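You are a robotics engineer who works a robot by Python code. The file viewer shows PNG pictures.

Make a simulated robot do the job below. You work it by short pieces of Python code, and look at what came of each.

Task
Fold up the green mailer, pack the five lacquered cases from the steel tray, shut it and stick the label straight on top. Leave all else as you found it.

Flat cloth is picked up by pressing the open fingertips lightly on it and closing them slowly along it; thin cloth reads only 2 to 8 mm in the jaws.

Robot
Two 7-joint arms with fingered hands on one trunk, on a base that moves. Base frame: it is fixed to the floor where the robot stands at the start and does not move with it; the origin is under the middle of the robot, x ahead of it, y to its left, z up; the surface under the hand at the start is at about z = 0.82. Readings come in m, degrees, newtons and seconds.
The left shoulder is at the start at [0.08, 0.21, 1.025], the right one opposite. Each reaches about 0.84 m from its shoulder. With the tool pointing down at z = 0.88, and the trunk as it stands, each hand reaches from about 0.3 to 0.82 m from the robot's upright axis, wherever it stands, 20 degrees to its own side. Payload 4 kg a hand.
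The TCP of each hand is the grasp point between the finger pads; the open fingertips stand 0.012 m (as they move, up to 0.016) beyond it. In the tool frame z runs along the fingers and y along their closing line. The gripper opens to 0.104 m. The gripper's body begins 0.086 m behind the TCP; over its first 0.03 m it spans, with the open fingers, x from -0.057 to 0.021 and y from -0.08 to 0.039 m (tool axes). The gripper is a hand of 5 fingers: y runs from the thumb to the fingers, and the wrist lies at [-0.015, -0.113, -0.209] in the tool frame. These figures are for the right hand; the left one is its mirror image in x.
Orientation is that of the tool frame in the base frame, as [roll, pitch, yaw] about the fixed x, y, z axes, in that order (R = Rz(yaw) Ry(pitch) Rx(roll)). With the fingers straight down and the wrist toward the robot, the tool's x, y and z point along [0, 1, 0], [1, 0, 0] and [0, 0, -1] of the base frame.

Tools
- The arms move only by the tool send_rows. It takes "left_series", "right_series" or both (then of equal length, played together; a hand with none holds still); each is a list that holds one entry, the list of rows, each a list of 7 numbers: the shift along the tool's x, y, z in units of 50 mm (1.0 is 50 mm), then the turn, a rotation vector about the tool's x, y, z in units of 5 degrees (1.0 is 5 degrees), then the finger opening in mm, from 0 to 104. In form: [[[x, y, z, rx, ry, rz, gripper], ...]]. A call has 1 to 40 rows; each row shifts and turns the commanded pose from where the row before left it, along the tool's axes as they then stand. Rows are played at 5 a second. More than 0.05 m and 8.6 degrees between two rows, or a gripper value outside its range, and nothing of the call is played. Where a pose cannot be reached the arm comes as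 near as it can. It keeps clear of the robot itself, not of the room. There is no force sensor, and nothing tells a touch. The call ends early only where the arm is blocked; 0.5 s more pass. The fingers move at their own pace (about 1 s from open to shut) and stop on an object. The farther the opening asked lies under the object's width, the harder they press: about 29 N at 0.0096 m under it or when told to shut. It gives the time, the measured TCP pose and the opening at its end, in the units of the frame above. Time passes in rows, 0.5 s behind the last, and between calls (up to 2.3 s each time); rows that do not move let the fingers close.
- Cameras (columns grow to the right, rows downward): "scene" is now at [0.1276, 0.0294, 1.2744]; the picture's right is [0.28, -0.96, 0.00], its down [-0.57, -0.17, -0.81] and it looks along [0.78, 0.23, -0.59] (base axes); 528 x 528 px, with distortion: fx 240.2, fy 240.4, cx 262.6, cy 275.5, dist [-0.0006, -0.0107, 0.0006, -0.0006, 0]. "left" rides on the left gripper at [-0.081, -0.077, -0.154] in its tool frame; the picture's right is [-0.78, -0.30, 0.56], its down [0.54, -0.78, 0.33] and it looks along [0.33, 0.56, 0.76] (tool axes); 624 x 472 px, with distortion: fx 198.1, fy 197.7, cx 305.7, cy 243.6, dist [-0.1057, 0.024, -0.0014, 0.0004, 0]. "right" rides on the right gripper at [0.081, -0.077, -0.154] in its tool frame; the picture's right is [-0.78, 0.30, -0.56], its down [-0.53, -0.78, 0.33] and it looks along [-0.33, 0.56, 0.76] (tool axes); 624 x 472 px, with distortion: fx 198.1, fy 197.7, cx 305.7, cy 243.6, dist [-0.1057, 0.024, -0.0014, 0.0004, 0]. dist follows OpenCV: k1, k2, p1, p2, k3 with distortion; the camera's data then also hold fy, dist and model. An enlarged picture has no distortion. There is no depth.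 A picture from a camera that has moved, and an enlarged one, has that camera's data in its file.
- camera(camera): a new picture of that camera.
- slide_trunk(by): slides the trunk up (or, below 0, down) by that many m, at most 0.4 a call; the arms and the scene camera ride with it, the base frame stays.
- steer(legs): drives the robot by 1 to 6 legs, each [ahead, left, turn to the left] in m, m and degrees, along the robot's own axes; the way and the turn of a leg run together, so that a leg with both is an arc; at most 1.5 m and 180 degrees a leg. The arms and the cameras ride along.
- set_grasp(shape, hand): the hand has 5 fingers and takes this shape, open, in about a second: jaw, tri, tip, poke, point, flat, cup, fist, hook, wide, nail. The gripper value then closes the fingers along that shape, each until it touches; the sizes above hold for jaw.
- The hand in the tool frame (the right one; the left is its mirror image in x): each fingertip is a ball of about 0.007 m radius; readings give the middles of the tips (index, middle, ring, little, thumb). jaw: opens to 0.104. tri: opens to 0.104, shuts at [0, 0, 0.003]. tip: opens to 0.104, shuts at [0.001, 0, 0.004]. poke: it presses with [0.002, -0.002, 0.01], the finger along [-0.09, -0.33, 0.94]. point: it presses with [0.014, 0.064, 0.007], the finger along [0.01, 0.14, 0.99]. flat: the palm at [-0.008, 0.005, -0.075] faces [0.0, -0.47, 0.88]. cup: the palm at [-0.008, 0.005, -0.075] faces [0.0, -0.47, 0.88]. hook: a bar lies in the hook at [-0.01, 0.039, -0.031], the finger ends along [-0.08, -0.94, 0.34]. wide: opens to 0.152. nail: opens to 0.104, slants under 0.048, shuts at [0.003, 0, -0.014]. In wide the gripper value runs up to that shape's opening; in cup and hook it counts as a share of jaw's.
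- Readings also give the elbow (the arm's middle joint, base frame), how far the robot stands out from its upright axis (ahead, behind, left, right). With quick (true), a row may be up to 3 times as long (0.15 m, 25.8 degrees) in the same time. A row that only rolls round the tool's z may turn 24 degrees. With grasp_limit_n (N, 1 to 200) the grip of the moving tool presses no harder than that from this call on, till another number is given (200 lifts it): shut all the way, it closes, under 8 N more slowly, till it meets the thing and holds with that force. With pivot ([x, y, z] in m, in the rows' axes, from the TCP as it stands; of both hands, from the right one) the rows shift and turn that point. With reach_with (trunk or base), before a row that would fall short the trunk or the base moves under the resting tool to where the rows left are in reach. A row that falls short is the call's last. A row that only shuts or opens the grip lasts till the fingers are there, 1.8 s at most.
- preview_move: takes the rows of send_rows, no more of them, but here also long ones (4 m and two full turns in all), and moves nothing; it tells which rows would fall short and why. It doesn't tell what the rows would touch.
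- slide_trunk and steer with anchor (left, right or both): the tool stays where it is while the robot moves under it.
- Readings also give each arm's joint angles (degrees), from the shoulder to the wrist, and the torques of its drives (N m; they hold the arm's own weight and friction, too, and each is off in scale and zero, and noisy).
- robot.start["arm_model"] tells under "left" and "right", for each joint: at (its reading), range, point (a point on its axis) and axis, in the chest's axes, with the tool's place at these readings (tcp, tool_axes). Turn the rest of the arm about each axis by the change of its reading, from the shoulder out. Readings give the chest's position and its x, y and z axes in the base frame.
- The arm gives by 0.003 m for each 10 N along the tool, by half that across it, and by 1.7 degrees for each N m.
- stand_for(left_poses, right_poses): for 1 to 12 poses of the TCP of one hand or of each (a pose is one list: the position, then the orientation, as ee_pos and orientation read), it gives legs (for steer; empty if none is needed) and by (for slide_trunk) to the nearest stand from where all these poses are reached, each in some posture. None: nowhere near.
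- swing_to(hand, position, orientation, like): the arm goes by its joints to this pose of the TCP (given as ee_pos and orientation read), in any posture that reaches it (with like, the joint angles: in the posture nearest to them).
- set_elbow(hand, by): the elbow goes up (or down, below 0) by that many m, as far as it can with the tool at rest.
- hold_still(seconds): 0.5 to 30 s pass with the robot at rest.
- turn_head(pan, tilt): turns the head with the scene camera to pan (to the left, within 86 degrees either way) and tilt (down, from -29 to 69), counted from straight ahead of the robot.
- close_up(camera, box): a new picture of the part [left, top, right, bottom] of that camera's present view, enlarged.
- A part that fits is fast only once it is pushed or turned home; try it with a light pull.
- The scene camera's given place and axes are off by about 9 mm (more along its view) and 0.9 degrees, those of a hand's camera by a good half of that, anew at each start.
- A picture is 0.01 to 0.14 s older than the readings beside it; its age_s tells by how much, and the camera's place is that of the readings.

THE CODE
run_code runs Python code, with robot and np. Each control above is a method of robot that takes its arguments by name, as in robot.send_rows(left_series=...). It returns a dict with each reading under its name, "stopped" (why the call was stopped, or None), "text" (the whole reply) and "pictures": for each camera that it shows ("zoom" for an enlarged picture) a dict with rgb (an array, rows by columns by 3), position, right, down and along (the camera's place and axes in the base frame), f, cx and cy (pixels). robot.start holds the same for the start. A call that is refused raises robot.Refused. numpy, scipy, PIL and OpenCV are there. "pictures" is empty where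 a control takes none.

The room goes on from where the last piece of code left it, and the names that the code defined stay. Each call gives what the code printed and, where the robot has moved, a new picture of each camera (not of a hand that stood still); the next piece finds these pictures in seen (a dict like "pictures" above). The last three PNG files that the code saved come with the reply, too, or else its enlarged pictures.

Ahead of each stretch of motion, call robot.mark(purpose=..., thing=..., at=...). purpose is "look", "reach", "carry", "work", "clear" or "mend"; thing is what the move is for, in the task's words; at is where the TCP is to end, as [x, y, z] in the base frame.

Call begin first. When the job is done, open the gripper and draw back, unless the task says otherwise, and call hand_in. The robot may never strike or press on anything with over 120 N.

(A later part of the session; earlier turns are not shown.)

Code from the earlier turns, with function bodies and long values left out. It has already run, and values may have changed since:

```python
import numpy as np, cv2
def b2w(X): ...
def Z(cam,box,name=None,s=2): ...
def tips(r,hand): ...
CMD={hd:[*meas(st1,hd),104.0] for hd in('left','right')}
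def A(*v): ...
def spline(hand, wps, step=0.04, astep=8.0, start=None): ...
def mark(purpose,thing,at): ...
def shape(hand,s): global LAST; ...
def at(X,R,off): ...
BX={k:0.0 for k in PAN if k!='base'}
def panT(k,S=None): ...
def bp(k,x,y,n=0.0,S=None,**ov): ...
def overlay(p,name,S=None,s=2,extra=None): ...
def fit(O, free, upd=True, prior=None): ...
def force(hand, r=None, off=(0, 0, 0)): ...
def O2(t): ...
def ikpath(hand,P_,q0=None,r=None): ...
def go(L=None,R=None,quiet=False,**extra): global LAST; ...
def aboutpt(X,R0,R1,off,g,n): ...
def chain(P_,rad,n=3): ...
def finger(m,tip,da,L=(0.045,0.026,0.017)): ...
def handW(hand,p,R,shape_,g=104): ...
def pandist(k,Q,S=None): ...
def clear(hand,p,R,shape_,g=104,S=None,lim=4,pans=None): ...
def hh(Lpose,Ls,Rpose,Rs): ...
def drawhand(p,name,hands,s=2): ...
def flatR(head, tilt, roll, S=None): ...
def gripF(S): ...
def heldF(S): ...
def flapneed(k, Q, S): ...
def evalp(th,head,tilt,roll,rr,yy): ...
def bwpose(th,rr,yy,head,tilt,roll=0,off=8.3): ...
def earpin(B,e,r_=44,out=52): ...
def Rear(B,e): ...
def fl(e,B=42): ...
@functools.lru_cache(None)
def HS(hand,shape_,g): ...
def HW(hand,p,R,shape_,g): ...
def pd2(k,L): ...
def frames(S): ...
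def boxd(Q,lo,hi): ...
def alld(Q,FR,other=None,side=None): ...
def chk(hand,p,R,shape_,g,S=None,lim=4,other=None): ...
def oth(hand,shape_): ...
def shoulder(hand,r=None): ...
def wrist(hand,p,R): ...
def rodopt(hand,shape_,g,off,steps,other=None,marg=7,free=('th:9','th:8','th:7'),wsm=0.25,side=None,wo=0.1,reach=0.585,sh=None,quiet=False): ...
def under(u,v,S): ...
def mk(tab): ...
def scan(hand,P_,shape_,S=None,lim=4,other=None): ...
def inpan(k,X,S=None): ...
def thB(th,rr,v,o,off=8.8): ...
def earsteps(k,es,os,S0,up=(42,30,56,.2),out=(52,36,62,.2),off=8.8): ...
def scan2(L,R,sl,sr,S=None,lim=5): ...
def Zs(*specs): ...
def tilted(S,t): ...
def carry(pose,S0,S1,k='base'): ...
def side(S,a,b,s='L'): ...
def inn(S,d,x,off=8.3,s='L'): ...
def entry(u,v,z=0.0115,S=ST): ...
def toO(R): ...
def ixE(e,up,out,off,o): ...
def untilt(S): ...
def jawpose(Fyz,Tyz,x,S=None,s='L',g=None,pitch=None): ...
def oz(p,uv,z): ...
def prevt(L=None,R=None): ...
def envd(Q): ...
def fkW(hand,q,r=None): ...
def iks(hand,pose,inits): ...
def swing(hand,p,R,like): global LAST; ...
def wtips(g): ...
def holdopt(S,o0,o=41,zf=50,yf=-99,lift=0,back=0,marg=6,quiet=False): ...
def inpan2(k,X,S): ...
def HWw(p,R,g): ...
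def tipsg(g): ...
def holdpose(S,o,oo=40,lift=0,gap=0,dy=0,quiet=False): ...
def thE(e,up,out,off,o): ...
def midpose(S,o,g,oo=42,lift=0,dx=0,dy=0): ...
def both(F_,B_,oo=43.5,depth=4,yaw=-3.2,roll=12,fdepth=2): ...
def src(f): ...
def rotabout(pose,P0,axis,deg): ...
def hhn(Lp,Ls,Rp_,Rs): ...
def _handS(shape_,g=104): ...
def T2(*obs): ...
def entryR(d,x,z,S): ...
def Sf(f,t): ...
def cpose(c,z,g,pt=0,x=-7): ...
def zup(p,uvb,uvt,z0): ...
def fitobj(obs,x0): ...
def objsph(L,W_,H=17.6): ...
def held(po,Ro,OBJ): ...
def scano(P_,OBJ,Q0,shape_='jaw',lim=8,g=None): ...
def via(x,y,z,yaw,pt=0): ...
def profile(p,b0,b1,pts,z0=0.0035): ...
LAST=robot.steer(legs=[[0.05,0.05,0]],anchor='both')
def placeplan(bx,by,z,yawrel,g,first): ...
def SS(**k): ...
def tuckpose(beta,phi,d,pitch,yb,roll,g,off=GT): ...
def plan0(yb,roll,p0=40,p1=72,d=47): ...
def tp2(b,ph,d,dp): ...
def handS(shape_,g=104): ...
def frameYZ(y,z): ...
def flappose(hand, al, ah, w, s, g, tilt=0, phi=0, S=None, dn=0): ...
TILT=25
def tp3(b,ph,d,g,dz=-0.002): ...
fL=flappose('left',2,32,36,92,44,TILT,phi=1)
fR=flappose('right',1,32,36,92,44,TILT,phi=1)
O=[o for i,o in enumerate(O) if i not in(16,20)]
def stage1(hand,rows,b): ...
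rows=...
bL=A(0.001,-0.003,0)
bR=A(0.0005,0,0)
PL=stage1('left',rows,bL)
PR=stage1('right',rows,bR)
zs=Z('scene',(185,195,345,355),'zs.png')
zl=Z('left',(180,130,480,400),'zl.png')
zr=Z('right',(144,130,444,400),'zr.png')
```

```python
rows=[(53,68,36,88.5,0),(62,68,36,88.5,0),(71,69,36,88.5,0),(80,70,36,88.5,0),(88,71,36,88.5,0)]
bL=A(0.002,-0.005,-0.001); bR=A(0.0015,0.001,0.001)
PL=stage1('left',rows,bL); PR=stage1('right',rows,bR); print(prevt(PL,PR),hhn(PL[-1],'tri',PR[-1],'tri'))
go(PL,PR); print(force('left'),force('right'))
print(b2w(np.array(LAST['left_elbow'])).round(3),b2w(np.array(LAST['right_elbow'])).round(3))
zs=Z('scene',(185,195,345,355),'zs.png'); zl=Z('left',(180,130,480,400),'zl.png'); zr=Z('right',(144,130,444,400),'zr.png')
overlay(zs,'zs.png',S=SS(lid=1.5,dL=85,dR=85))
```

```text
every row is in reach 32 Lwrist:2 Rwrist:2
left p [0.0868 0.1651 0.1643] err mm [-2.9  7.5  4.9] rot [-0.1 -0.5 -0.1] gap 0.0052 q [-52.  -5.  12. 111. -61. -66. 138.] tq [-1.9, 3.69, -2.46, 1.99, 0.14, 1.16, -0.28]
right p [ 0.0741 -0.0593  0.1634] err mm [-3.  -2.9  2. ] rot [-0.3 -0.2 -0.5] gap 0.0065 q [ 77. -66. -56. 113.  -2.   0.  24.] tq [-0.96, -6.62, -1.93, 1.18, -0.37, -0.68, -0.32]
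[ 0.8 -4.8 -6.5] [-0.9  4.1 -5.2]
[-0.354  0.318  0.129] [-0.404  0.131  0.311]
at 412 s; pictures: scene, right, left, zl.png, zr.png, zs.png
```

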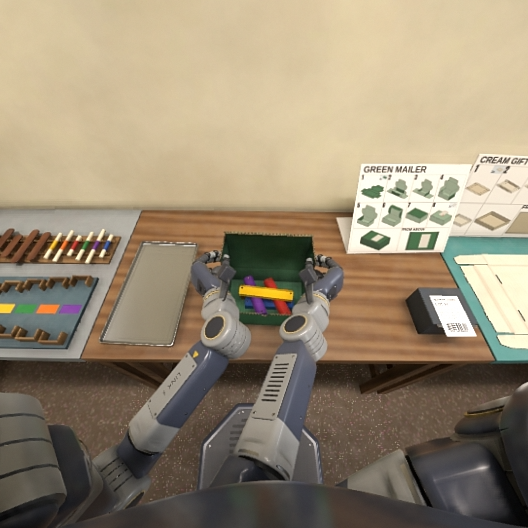

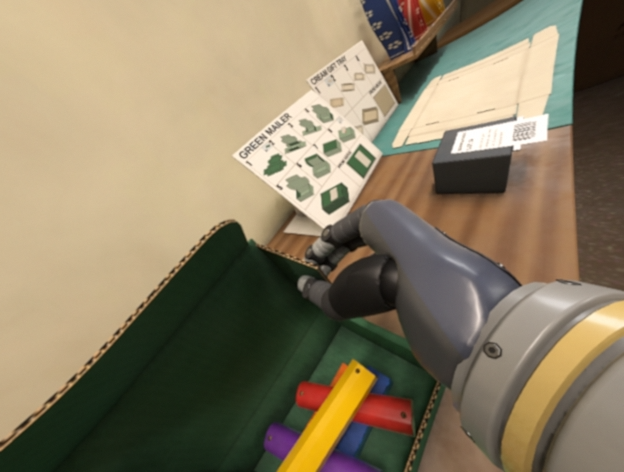

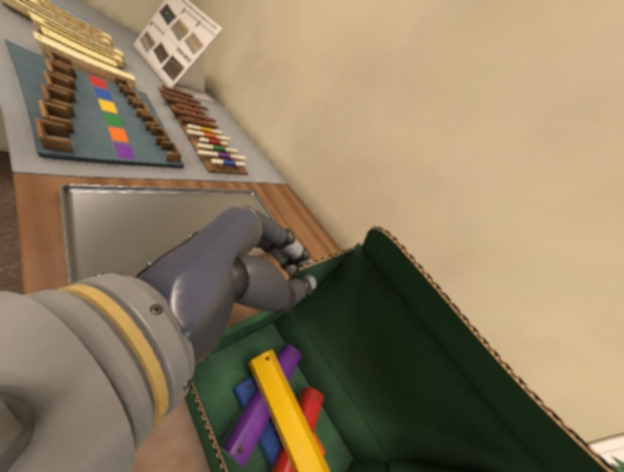

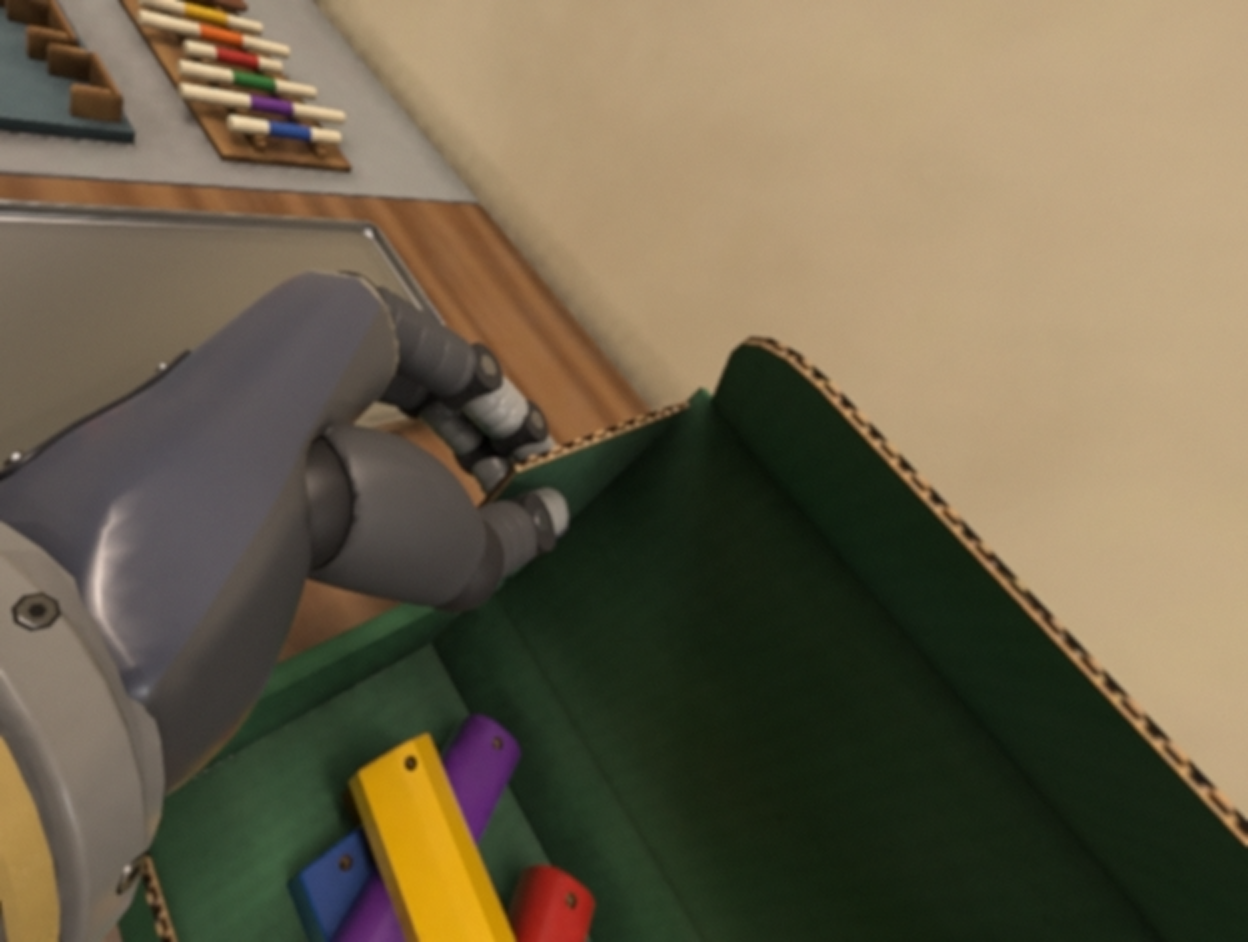

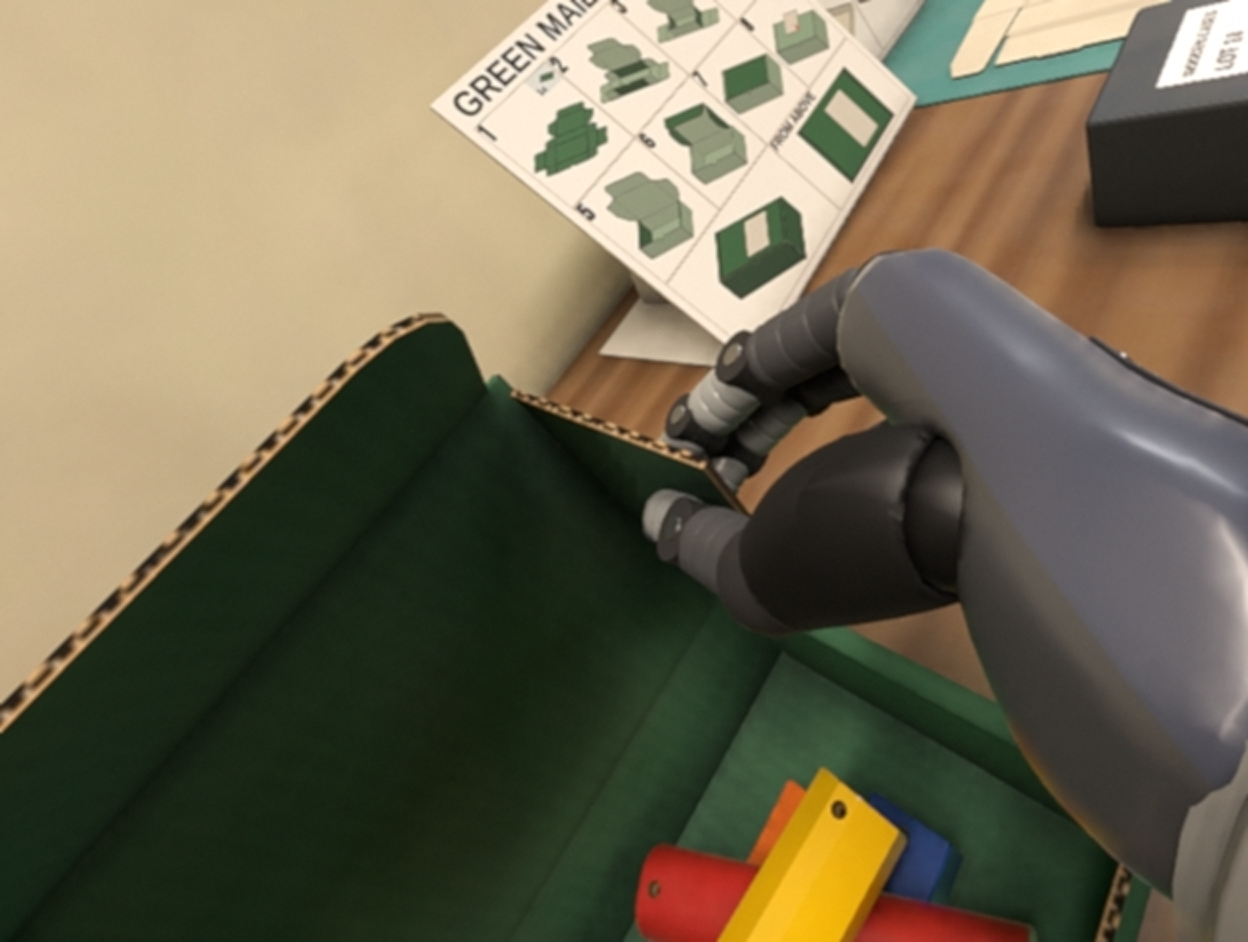

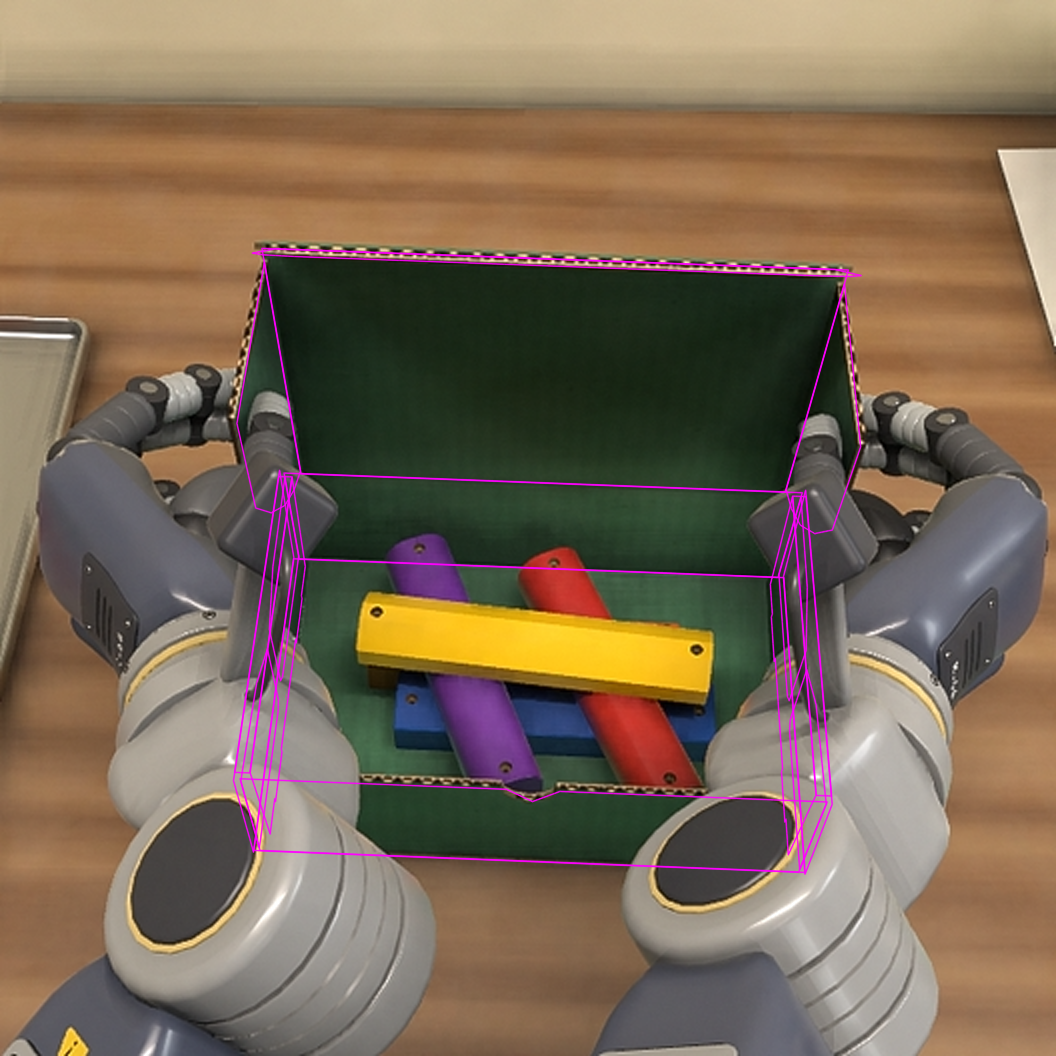

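```python
def THg(g): return A(0,-(g/2+7)/1000,0.0025)
def G2(hand,al,w,n,s,ah,tilt,g,phi=1.5,S=None):
    sg=1 if hand=='left' else -1; k='dL' if sg>0 else 'dR'
    R=flappose(hand,al,ah,w,s,g,tilt,phi,S)[1]
    return (at(bp(k,144.5+s,sg*(107.5+w),n,S=dict(S or BX,lid=phi,**{k:al})),R,THg(g)),R,g)
BX.update(tuck=45)
for tilt in(10,25,40):
  for phi in(1.5,30,60):
    L=G2('left',99,36,-8,102,-24,tilt,34,phi); R_=G2('right',99,36,-8,102,-24,tilt,34,phi); S=SS(lid=phi,dL=99,dR=99)
    ix=inpan('lid',L[0]+L[1]@A(-0.009,0.024,0.004),S); mi=inpan('lid',L[0]+L[1]@A(0.009,0.024,0.003),S)
    print(tilt,phi,ix,mi,wrist('left',*L[:2]).round(3),wrist('right',*R_[:2]).round(3),'|',chk('left',L[0],L[1],'tri',34,S,8),'|',chk('right',R_[0],R_[1],'tri',34,S,8),'|',ikpath('left',[L]*4,[30,30,-50,90,60,-80,0])[-1],ikpath('right',[R_]*4,[30,30,-50,90,60,-80,0])[-1])
```

```text
10 1.5 [255.1  87.5  -5.8] [237.5  91.2  -7.5] [0.105 0.39  0.195] [ 0.068 -0.286  0.195] | f0:9-lid -2 th:9-dL -0 | f0:9-lid -2 th:9-dR -0 | (array([ 33.,  36., -35.,  60., 102., -82.,  -6.]), np.float64(0.0), np.float64(0.0)) (array([ 43.,  33., -38.,  66., 102., -82.,  -4.]), np.float64(0.0), np.float64(0.0))
10 30 [255.1  87.5  -5.8] [237.5  91.2  -7.5] [0.051 0.393 0.163] [ 0.014 -0.283  0.163] | f0:9-lid -2 th:9-dL -0 | f0:9-lid -2 th:9-dR -0 | (array([ 42.,  25., -38.,  69., 105., -83., -36.]), np.float64(0.0), np.float64(0.0)) (array([ 51.,  21., -40.,  74., 103., -85., -35.]), np.float64(0.0), np.float64(0.0))
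10 60 [255.1  87.5  -5.8] [237.5  91.2  -7.5] [0.018 0.395 0.105] [-0.019 -0.281  0.105] | f0:9-lid -2 th:9-dL -0 | f0:9-lid -2 th:9-dR -0 | (array([ 47.,  19., -41.,  66., 110., -90., -74.]), np.float64(0.0), np.float64(0.0)) (array([ 56.,  14., -41.,  70., 107., -92., -73.]), np.float64(0.0), np.float64(0.0))
25 1.5 [254.   85.5  -4.9] [238.1  93.3  -8.4] [0.098 0.379 0.248] [ 0.062 -0.274  0.248] | f0:9-lid -3 th:9-dL -0 | f0:9-lid -3 th:9-dR -0 | (array([ 39.,  39., -45.,  70.,  95., -78.,  -3.]), np.float64(0.0), np.float64(0.0)) (array([ 48.,  36., -46.,  75.,  93., -78.,  -1.]), np.float64(0.0), np.float64(0.0))
25 30 [254.   85.5  -4.9] [238.1  93.3  -8.4] [0.019 0.383 0.206] [-0.017 -0.269  0.206] | f0:9-lid -3 th:9-dL -0 | f0:9-lid -3 th:9-dR -0 | (array([ 49.,  21., -43.,  84.,  92., -77., -33.]), np.float64(0.0), np.float64(0.0)) (array([ 55.,  16., -40.,  88.,  89., -80., -32.]), np.float64(0.0), np.float64(0.0))
25 60 [254.   85.5  -4.9] [238.1  93.3  -8.4] [-0.032  0.386  0.127] [-0.068 -0.267  0.127] | f0:9-lid -3 th:9-dL -0 | f0:9-lid -3 th:9-dR -0 | (array([ 51.,   7., -36.,  81.,  98., -84., -76.]), np.float64(0.0), np.float64(0.0)) (array([ 52.,   2., -27.,  85.,  94., -88., -76.]), np.float64(0.0), np.float64(0.0))
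40 1.5 [252.4  83.9  -4.2] [239.3  95.2  -9.2] [0.084 0.356 0.297] [ 0.051 -0.249  0.297] | f0:9-lid -4 th:9-dL -0 | f0:9-lid -4 th:9-dR -0 | (array([ 42.,  43., -52.,  79.,  85., -74.,   2.]), np.float64(0.0), np.float64(0.0)) (array([ 51.,  40., -53.,  85.,  83., -75.,   4.]), np.float64(0.0), np.float64(0.0))
40 30 [252.4  83.9  -4.2] [239.3  95.2  -9.2] [-0.016  0.361  0.243] [-0.049 -0.243  0.243] | f0:9-lid -4 th:9-dL -0 | f0:9-lid -4 th:9-dR -0 | (array([ 51.,  15., -44.,  97.,  76., -73., -31.]), np.float64(0.0), np.float64(0.0)) (array([ 54.,  10., -37., 101.,  73., -77., -31.]), np.float64(0.0), np.float64(0.0))
40 60 [252.4  83.9  -4.2] [239.3  95.2  -9.2] [-0.081  0.365  0.142] [-0.114 -0.24   0.142] | f0:9-lid -4 th:9-dL -0 | f0:9-lid -4 th:9-dR -0 | (array([ 46.,  -5., -26.,  93.,  88., -77., -82.]), np.float64(0.0), np.float64(0.0)) (array([ 45.,  -9., -16.,  97.,  88., -79., -83.]), np.float64(0.0), np.float64(0.0))
at 412 s; pictures: none, as the robot has not moved
```

```python
def trans(hand):
    b=A(0.002,-0.003,-0.001) if hand=='left' else A(0.0015,0,0)
    P=[flappose(hand,al,ah,w,s,g,TILT,phi=1.5) for al,ah,w,s,g in[(76,66,36,90,8),(62,60,38,92,18),(50,53,42,93,30)]]
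    P=[(p+b,R,g) for p,R,g in P]
    W_=[G2(hand,42,w,n,s,ah,TILT,g) for w,n,s,ah,g in[(56,20,96,38,37),(77,10,98,19,37),(78,-10,100,1,37),(60,-19,101,-14,37),(46,-16,102,-22,37)]]
    return P+spline(hand,[(p+b,R,g) for p,R,g in W_],step=0.02,astep=7,start=P[-1])
PL=trans('left'); PR=trans('right'); print(len(PL),len(PR))
for rest in(36,48):
    print('rest',rest); scan2(PL,PR,'tri','tri',S=lambda i:SS(lid=1.5,dL=[76,62,50][i] if i<3 else rest,dR=[76,62,50][i] if i<3 else rest),lim=5)
def push2(hand): return [G2(hand,al,w,-8,102,-22,TILT,37) for al,w in[(48,45),(58,43),(68,41),(78,39),(88,37),(98,36)]]
def swing2(hand): return [G2(hand,98,36,-8,102,-22,TILT,37,phi=ph) for ph in np.arange(6,61,6)]
print(prevt(PL,PR)); print(prevt(PL+push2('left')+swing2('left'),PR+push2('right')+swing2('right')))
print(ikpath('left',PL)[-1],ikpath('right',PR)[-1])
```

```text
14 14
rest 36
0 L [0.091 0.167 0.161] f0:9-dL 0 | R [ 0.078 -0.065  0.162] th:5-dR 1 | hh 90
11 L [0.124 0.216 0.172] th:9-dL 3 | R [ 0.105 -0.117  0.173]  | hh 298
12 L [0.131 0.206 0.173] th:9-dL 3 | R [ 0.113 -0.108  0.174] th:9-dR 5 | hh 275
13 L [0.135 0.192 0.174] th:9-dL 2 | R [ 0.119 -0.095  0.175] th:9-dR 3 | hh 241
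rest 48
0 L [0.091 0.167 0.161] f0:9-dL 0 | R [ 0.078 -0.065  0.162] th:5-dR 1 | hh 90
4 L [0.097 0.201 0.167]  | R [ 0.079 -0.099  0.168] th:8-dR 4 | hh 249
5 L [0.096 0.207 0.167] th:8-dL 3 | R [ 0.079 -0.106  0.168] th:9-dR 2 | hh 266
6 L [0.096 0.213 0.168] th:9-dL 3 | R [ 0.077 -0.111  0.169] th:9-dR 4 | hh 283
every row is in reach
every row is in reach
(array([ 20.,  38.,  -6.,  62.,  75., -93.,  -8.]), np.float64(0.0), np.float64(0.0)) (array([ 43.,  37., -33.,  68.,  89., -85.,  -5.]), np.float64(0.0), np.float64(0.0))
at 412 s; pictures: scene
```

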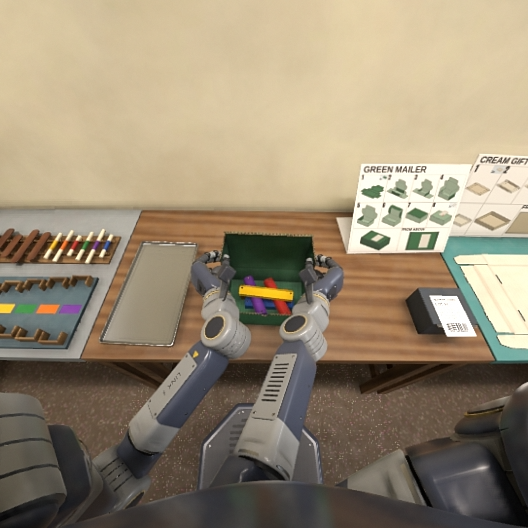

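```python
mark('reach','side flaps and lid of the green mailer',PL[-1][0])
go(PL,PR); print(LAST['left_fingertips'],LAST['right_fingertips'])
print(b2w(np.array(LAST['left_elbow'])).round(3),b2w(np.array(LAST['right_elbow'])).round(3))
zs=Z('scene',(185,195,345,355),'zs.png'); zl=Z('left',(180,130,480,400),'zl.png'); zr=Z('right',(144,130,444,400),'zr.png')
```

```text
left p [0.1347 0.1926 0.174 ] err mm [-0.5  0.6  0. ] rot [-0.2 -0.1 -0.2] gap 0.0382 q [ 20.  37.  -4.  64.  74. -95.  -8.] tq [-0.03, 12.57, 0.03, 4.12, 0.99, 0.14, -0.08]
right p [ 0.117  -0.0936  0.1738] err mm [-1.9  0.9 -1.2] rot [0.1 0.2 0.1] gap 0.0377 q [ 50.  39. -45.  70.  96. -81.  -4.] tq [1.44, 11.95, 4.6, 5.25, 1.14, 0.25, -0.07]
[[-0.0087, 0.0243, 0.004], [0.0082, 0.0254, 0.004], [0.0253, -0.007, -0.056], [0.0356, -0.0078, -0.0626], [0.0005, -0.0282, 0.0031]] [[0.0087, 0.0252, 0.0038], [-0.0094, 0.0256, 0.0036], [-0.0253, -0.0071, -0.0564], [-0.0364, -0.0076, -0.0617], [-0.0002, -0.026, 0.0036]]
[-0.167  0.342  0.173] [-0.223 -0.284  0.184]
at 418 s; pictures: scene, right, left, zs.png, zl.png, zr.png
```

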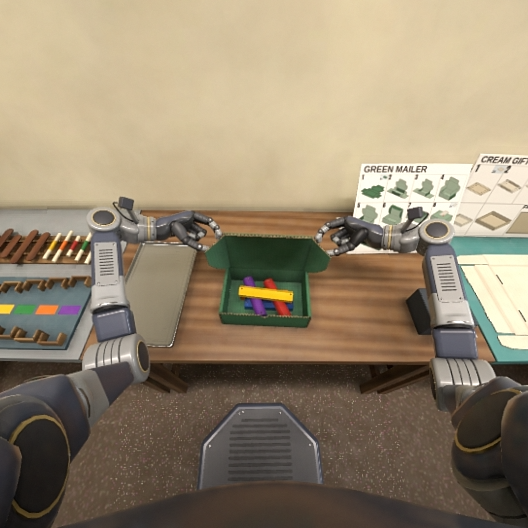

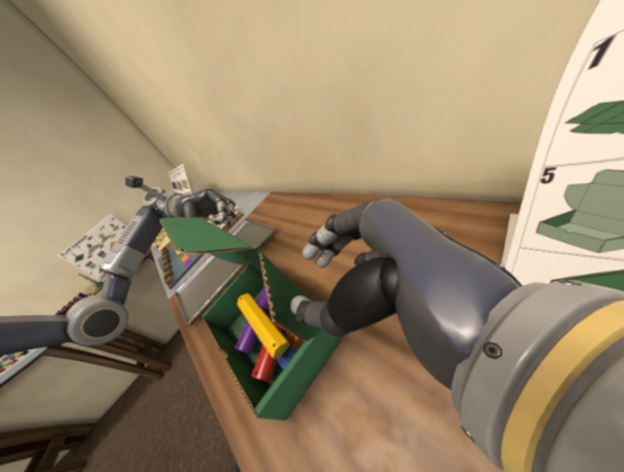

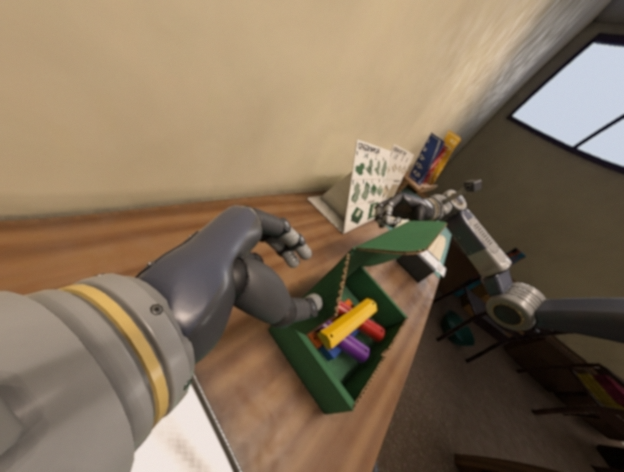

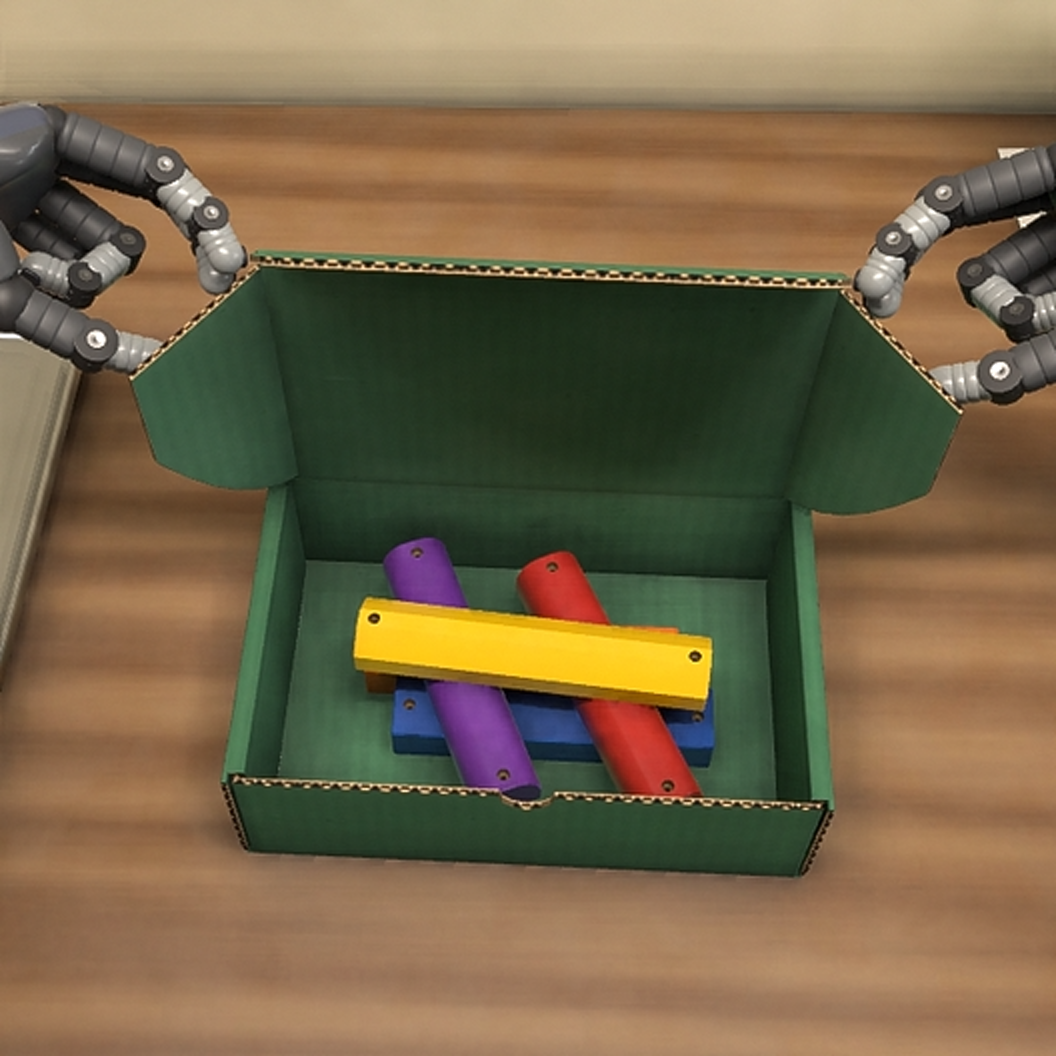

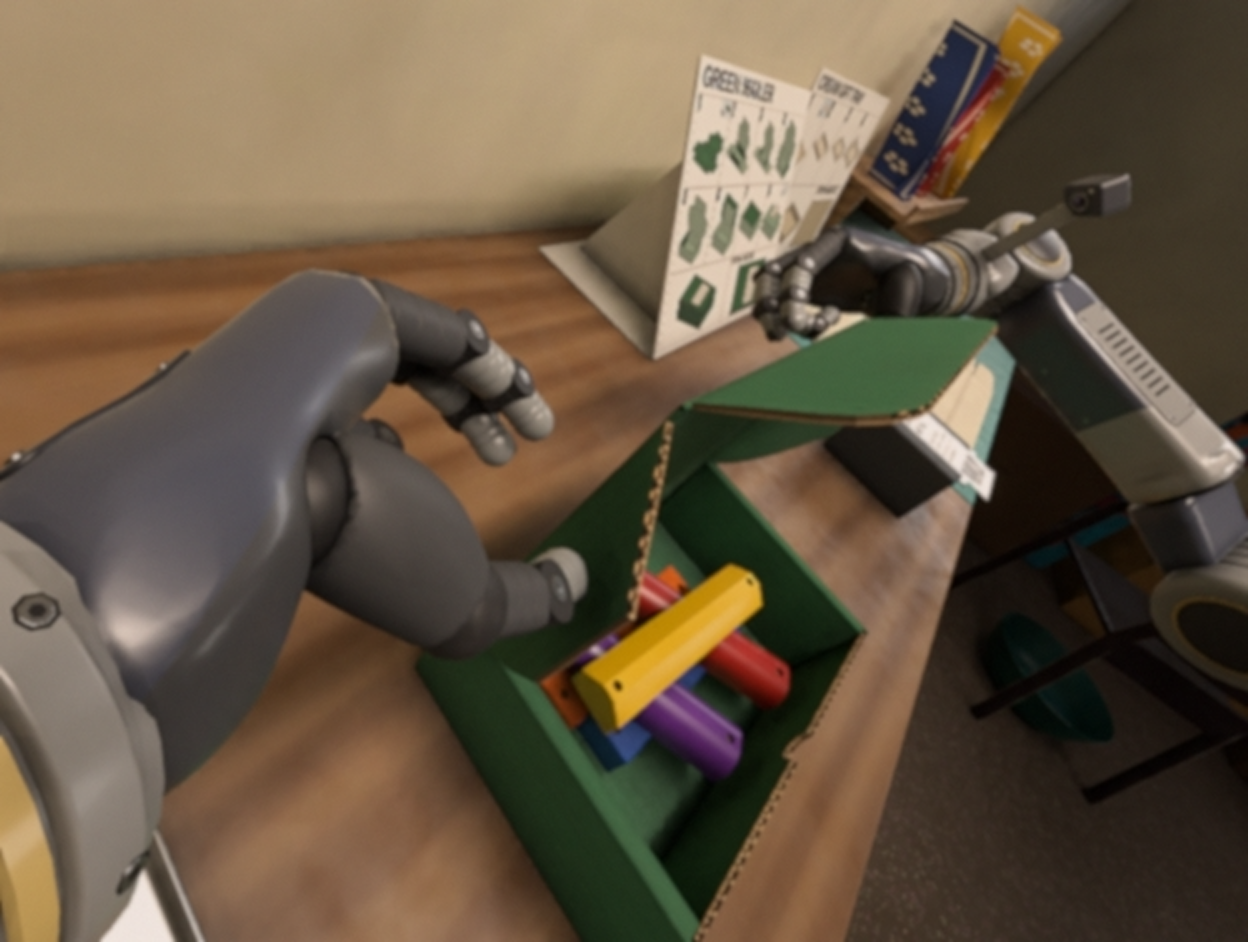

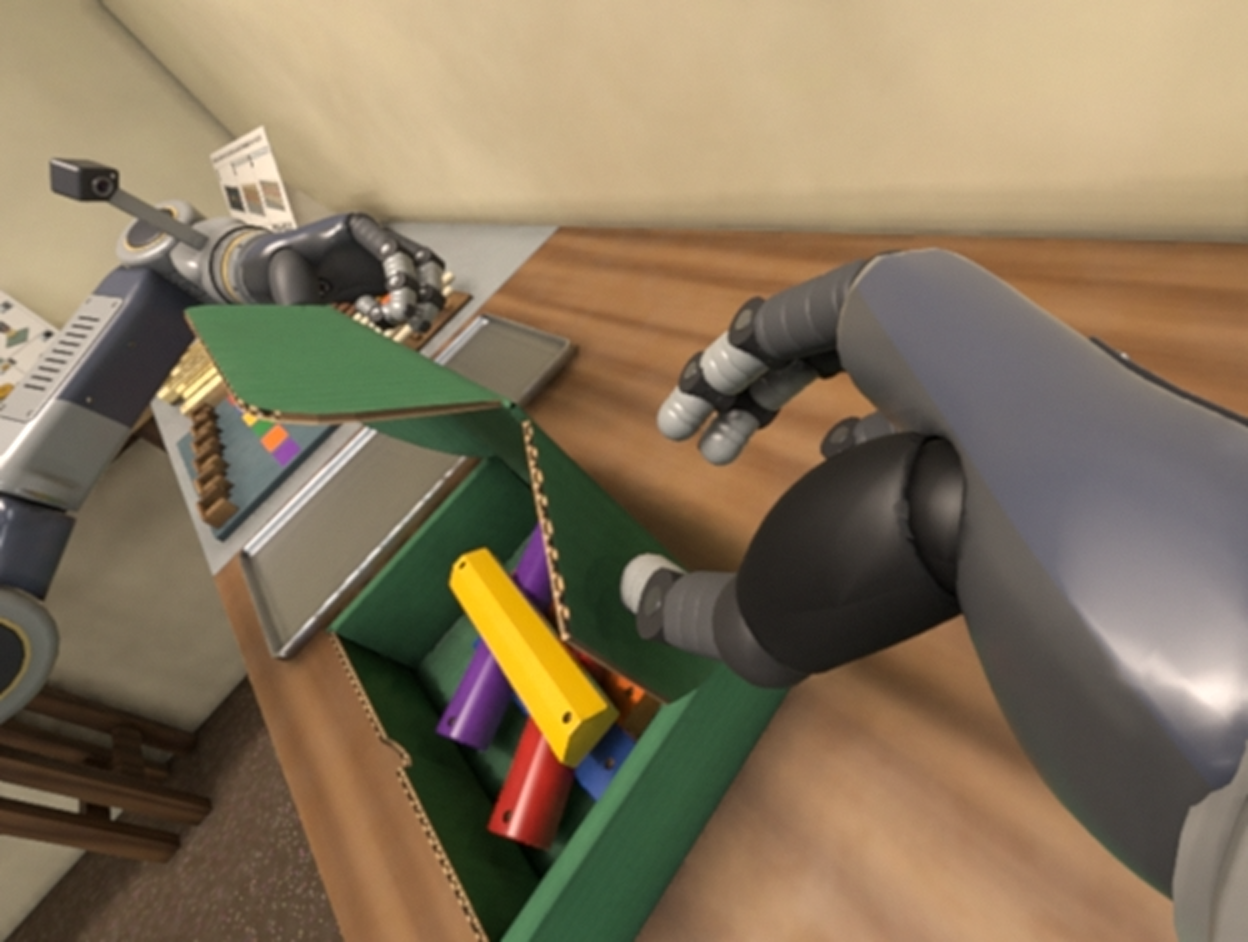

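```python
O=[(zs,(255,252),'lid',(289.5,107.5)),(zs,(846,275),'lid',(289.5,-107.5)),(zs,(130,377),'dL',(261.5,167)),(zs,(963,412),'dR',(261.5,-167)),(zs,(157,462),'dL',(206,167)),(zs,(928,494),'dR',(206,-167)),(zs,(400,266),'tuck',(353.5,50),(353.5,0)),(zs,(700,278),'tuck',(353.5,-50),(353.5,0)),
   (zs,(247,850),'base',(-74.7,117.7)),(zs,(802,875),'base',(-74.7,-117.7)),(zs,(233,780),'F',(-143,115)),(zs,(824,806),'F',(-143,-115)),(zs,(306,560),'base',(73.5,110.4,1.25)),(zs,(767,579),'base',(73.5,-110.4,1.25)),
   (zl,(686,404),'lid',(289.5,107.5)),(zl,(631,620),'dL',(261.5,167)),(zl,(863,632),'F',(-143,-115)),(zl,(417,663),'base',(74.7,117.7)),
   (zr,(512,402),'lid',(289.5,-107.5)),(zr,(565,640),'dR',(261.5,-167)),(zr,(332,630),'F',(-143,115))]
BX.update(dL=42,dR=42)
fit(O,['x','y','yaw','lid','tuck','dL','dR'],upd=True)
def push2(hand): return [G2(hand,al,w,-8,102,-22,TILT,37,phi=2) for al,w in[(50,45),(61,43),(72,41),(83,39),(93,37.5),(102,36)]]
PL=push2('left'); PR=push2('right'); print(prevt(PL,PR))
mark('work','side flaps of the green mailer',PL[-1][0])
go(PL,PR); print(force('left'),force('right'))
zs=Z('scene',(185,195,345,355),'zs.png'); zl=Z('left',(180,130,480,400),'zl.png'); zr=Z('right',(144,130,444,400),'zr.png')
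```

```text
{'x': 49.5, 'y': 55.1, 'yaw': -3.5, 'lid': 2.3, 'tuck': 43.5, 'dL': 40.2, 'dR': 41.3} res mm [0.6 0.5 0.4 1.  0.3 1.4 0.  0.  0.7 0.5 0.5 0.5 0.4 0.2 1.5 0.7 1.3 1.2 1.9 2.2 2.6]
every row is in reach
left p [0.1106 0.1533 0.1761] err mm [-2.8  1.5  1.8] rot [-0.2  0.1 -0.4] gap 0.0351 q [ 16.  31.  -4.  73.  73. -92.  -4.] tq [-1.66, 11.22, -0.95, 4.13, 1.17, 0.21, 0.02]
right p [ 0.102  -0.0501  0.1737] err mm [ 0.8 -1.4 -0.6] rot [0.1 0.2 0.4] gap 0.0383 q [ 50.  34. -47.  79.  91. -77.   0.] tq [-0.13, 10.62, 3.49, 6.03, 1.24, 0.47, -0.08]
[-0.  -3.8 -1.8] [ 1.7  2.9 -0.8]
at 420 s; pictures: scene, right, left, zs.png, zl.png, zr.png
```

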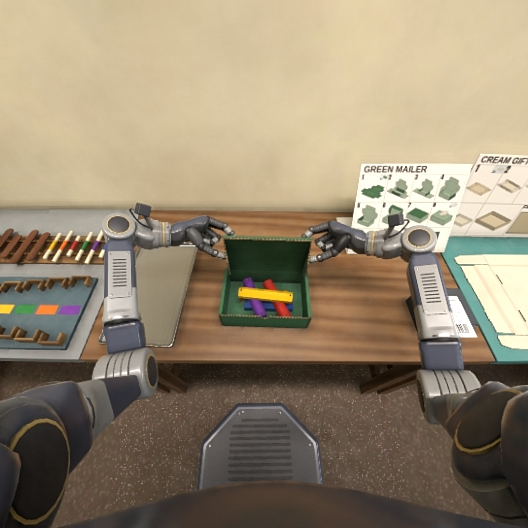

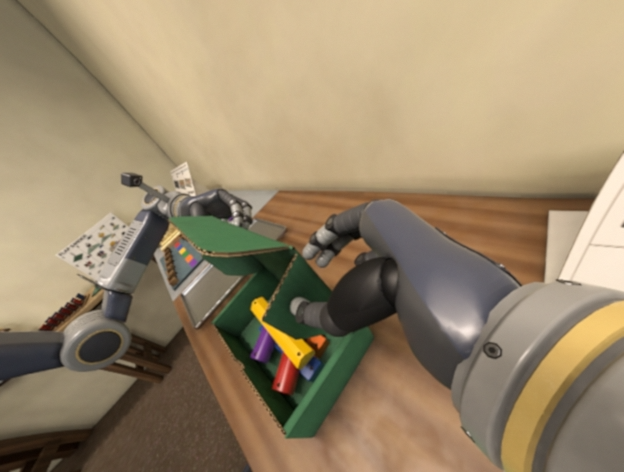

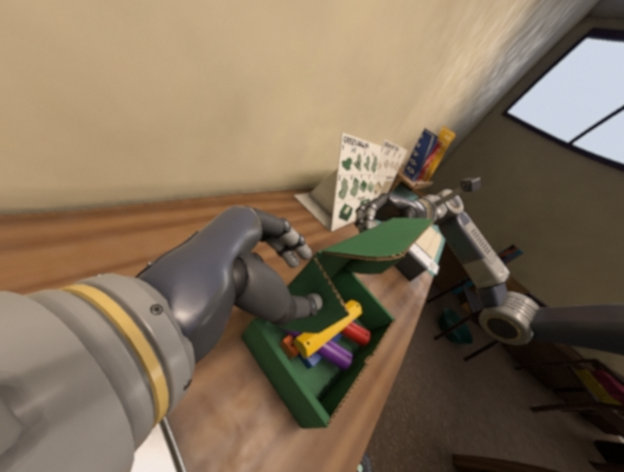

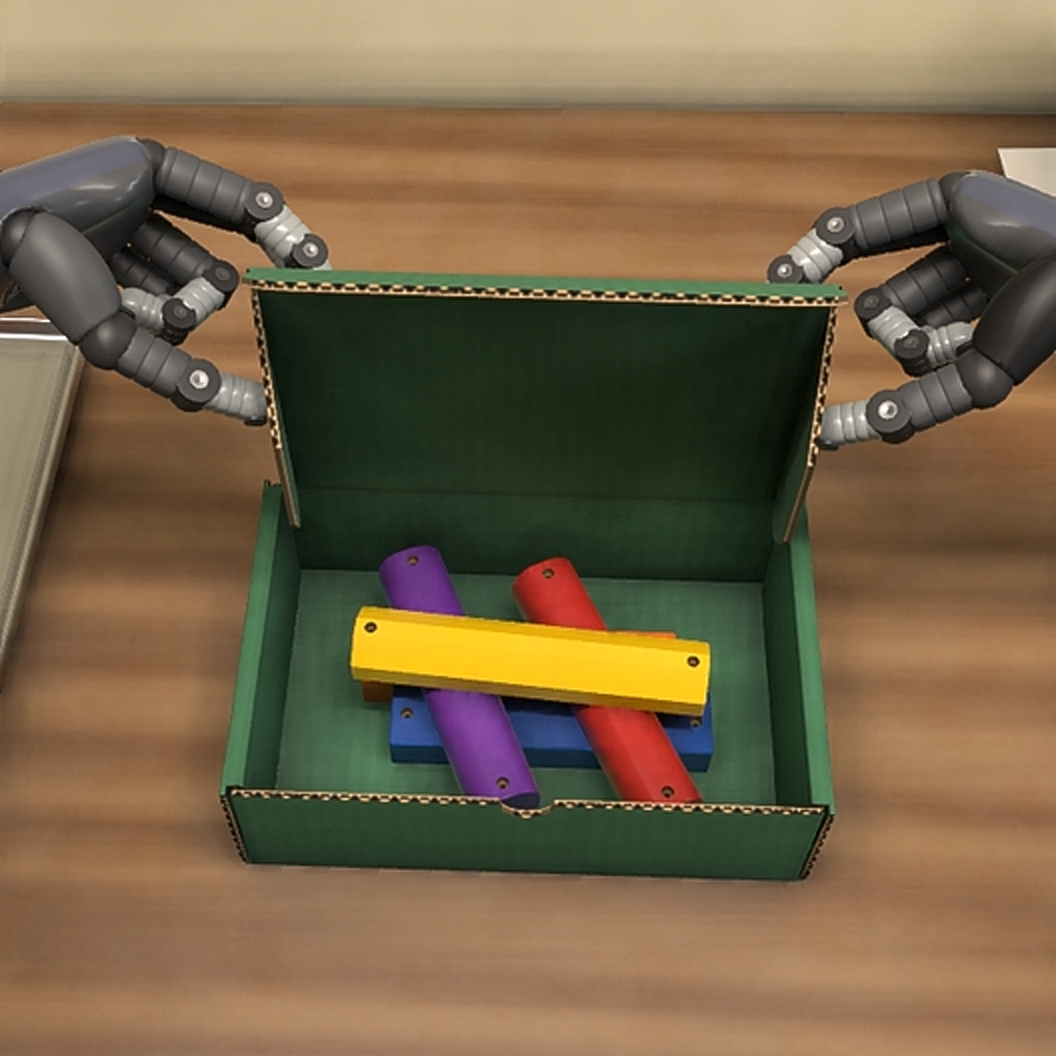

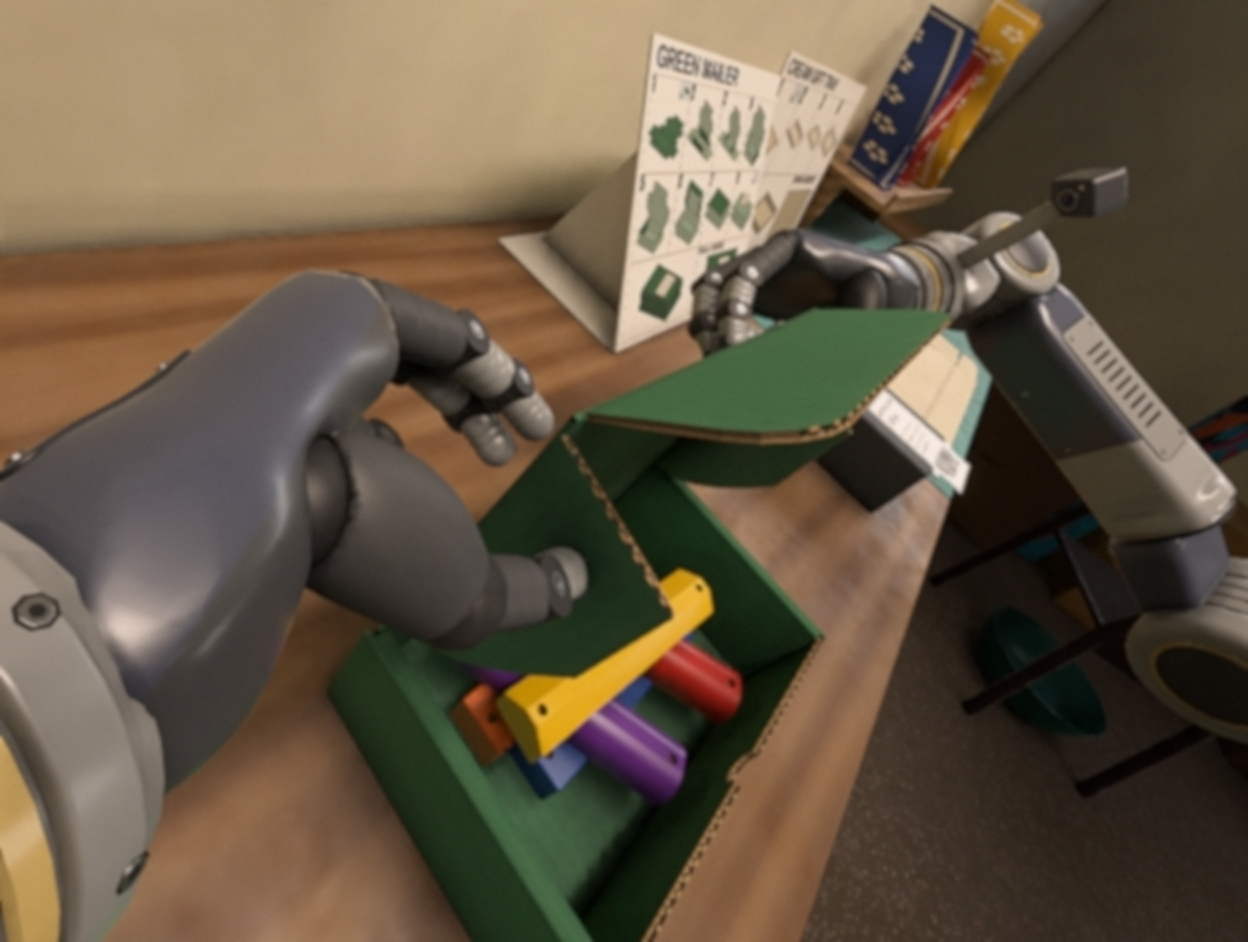

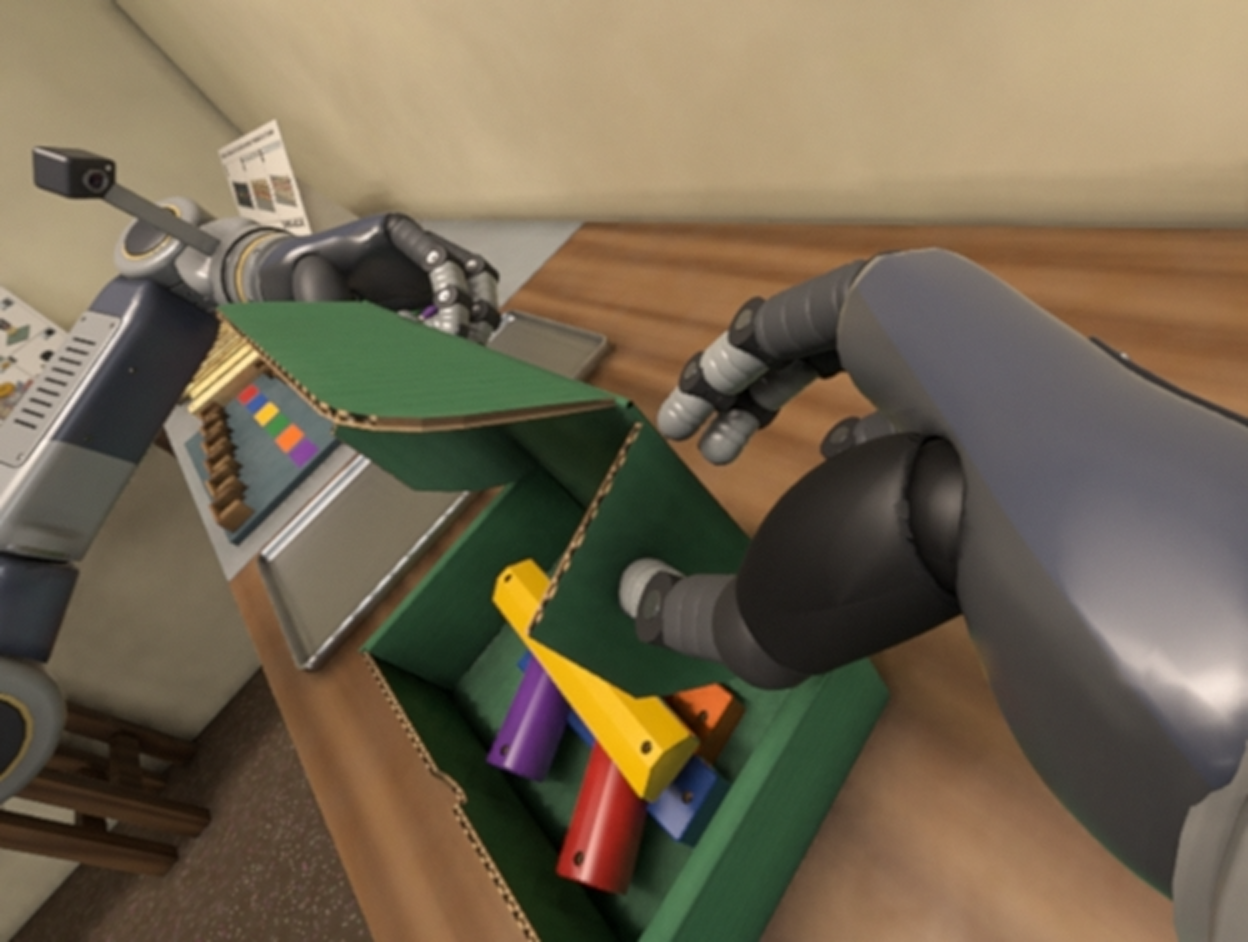

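```python
O=[(zs,(247,270),'lid',(289.5,107.5)),(zs,(842,287),'lid',(289.5,-107.5)),(zs,(279,447),'dL',(261.5,167)),(zs,(812,463),'dR',(261.5,-167)),(zs,(296,526),'dL',(206,167)),(zs,(787,541),'dR',(206,-167)),(zs,(400,289),'tuck',(353.5,50),(353.5,0)),(zs,(700,297),'tuck',(353.5,-50),(353.5,0)),
   (zs,(247,862),'base',(-74.7,117.7)),(zs,(802,879),'base',(-74.7,-117.7)),(zs,(232,792),'F',(-143,115)),(zs,(824,810),'F',(-143,-115)),(zs,(301,569),'base',(73.5,110.4,1.25)),(zs,(763,583),'base',(73.5,-110.4,1.25)),
   (zl,(579,414),'lid',(289.5,107.5)),(zl,(670,615),'dL',(261.5,167)),(zl,(821,638),'F',(-143,-115)),(zl,(329,687),'base',(74.7,117.7)),
   (zr,(629,401),'lid',(289.5,-107.5)),(zr,(532,635),'dR',(261.5,-167)),(zr,(365,652),'F',(-143,115)),(zr,(889,693),'base',(74.7,-117.7))]
BX.update(dL=99,dR=99)
fit(O,['x','y','yaw','lid','tuck','dL','dR'],upd=True)
for hd,k in(('left','dL'),('right','dR')):
    T_=tips(LAST,hd); print(inpan(k,T_[4]),inpan('lid',T_[0]),inpan('lid',T_[1]))
def swing2(hand,phis,ds,y0=0):
    S0=dict(BX); out=[]
    for ph,d in zip(phis,ds):
        p,R,g=carry(CMD[hand],S0,SS(lid=ph),'lid'); out.append((p-panT('lid',SS(lid=ph))[0][:,0]*d/1000,R,g))
    return out
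phis=[6,10,15,21,27,33]; ds=[2,3.5,4,4.5,5,5]
PL=swing2('left',phis,ds); PR=swing2('right',phis,ds); print(prevt(PL,PR))
mark('work','lid of the green mailer',swing2('left',[58],[5])[0][0])
go(PL,PR); print(force('left'),force('right'))
zs=Z('scene',(185,195,345,355),'zs.png'); zl=Z('left',(180,130,480,400),'zl.png'); zr=Z('right',(144,130,444,400),'zr.png')
overlay(zs,'zs.png',S=SS(lid=33))
```

```text
{'x': 45.1, 'y': 56.3, 'yaw': -2.7, 'lid': 3.5, 'tuck': 43.5, 'dL': 103.4, 'dR': 100.2} res mm [0.7 0.5 0.2 0.9 0.2 0.9 0.2 0.2 0.8 1.1 0.6 0.8 0.5 0.6 2.9 1.2 3.2 3.2 2.6 1.2 3.5 1.7]
[248.5 138.4  -7. ] [255.2  83.7 -13. ] [239.8  89.7 -16.4]
[ 247.  -138.8   -9.8] [252.7 -87.7 -15.1] [236.3 -94.8 -17.8]
every row is in reach
left p [0.0663 0.1544 0.1535] err mm [-0.8  0.5  1.9] rot [-0.3  0.1 -0.4] gap 0.0372 q [ 18.  15.  -1.  85.  82. -86. -36.] tq [-0.48, 8.18, -0.95, 3.48, 0.87, 0.06, -0.04]
right p [ 0.0561 -0.046   0.1511] err mm [0.8 0.5 0.9] rot [-0.1  0.   0.1] gap 0.0359 q [ 60.  14. -44.  89.  90. -78. -35.] tq [0.4, 6.36, 1.91, 5.57, 0.79, -0.2, -0.16]
[ 0.1 -1.8 -2.9] [-0.   1.5 -2.8]
at 422 s; pictures: scene, right, left, zl.png, zr.png, zs.png
```

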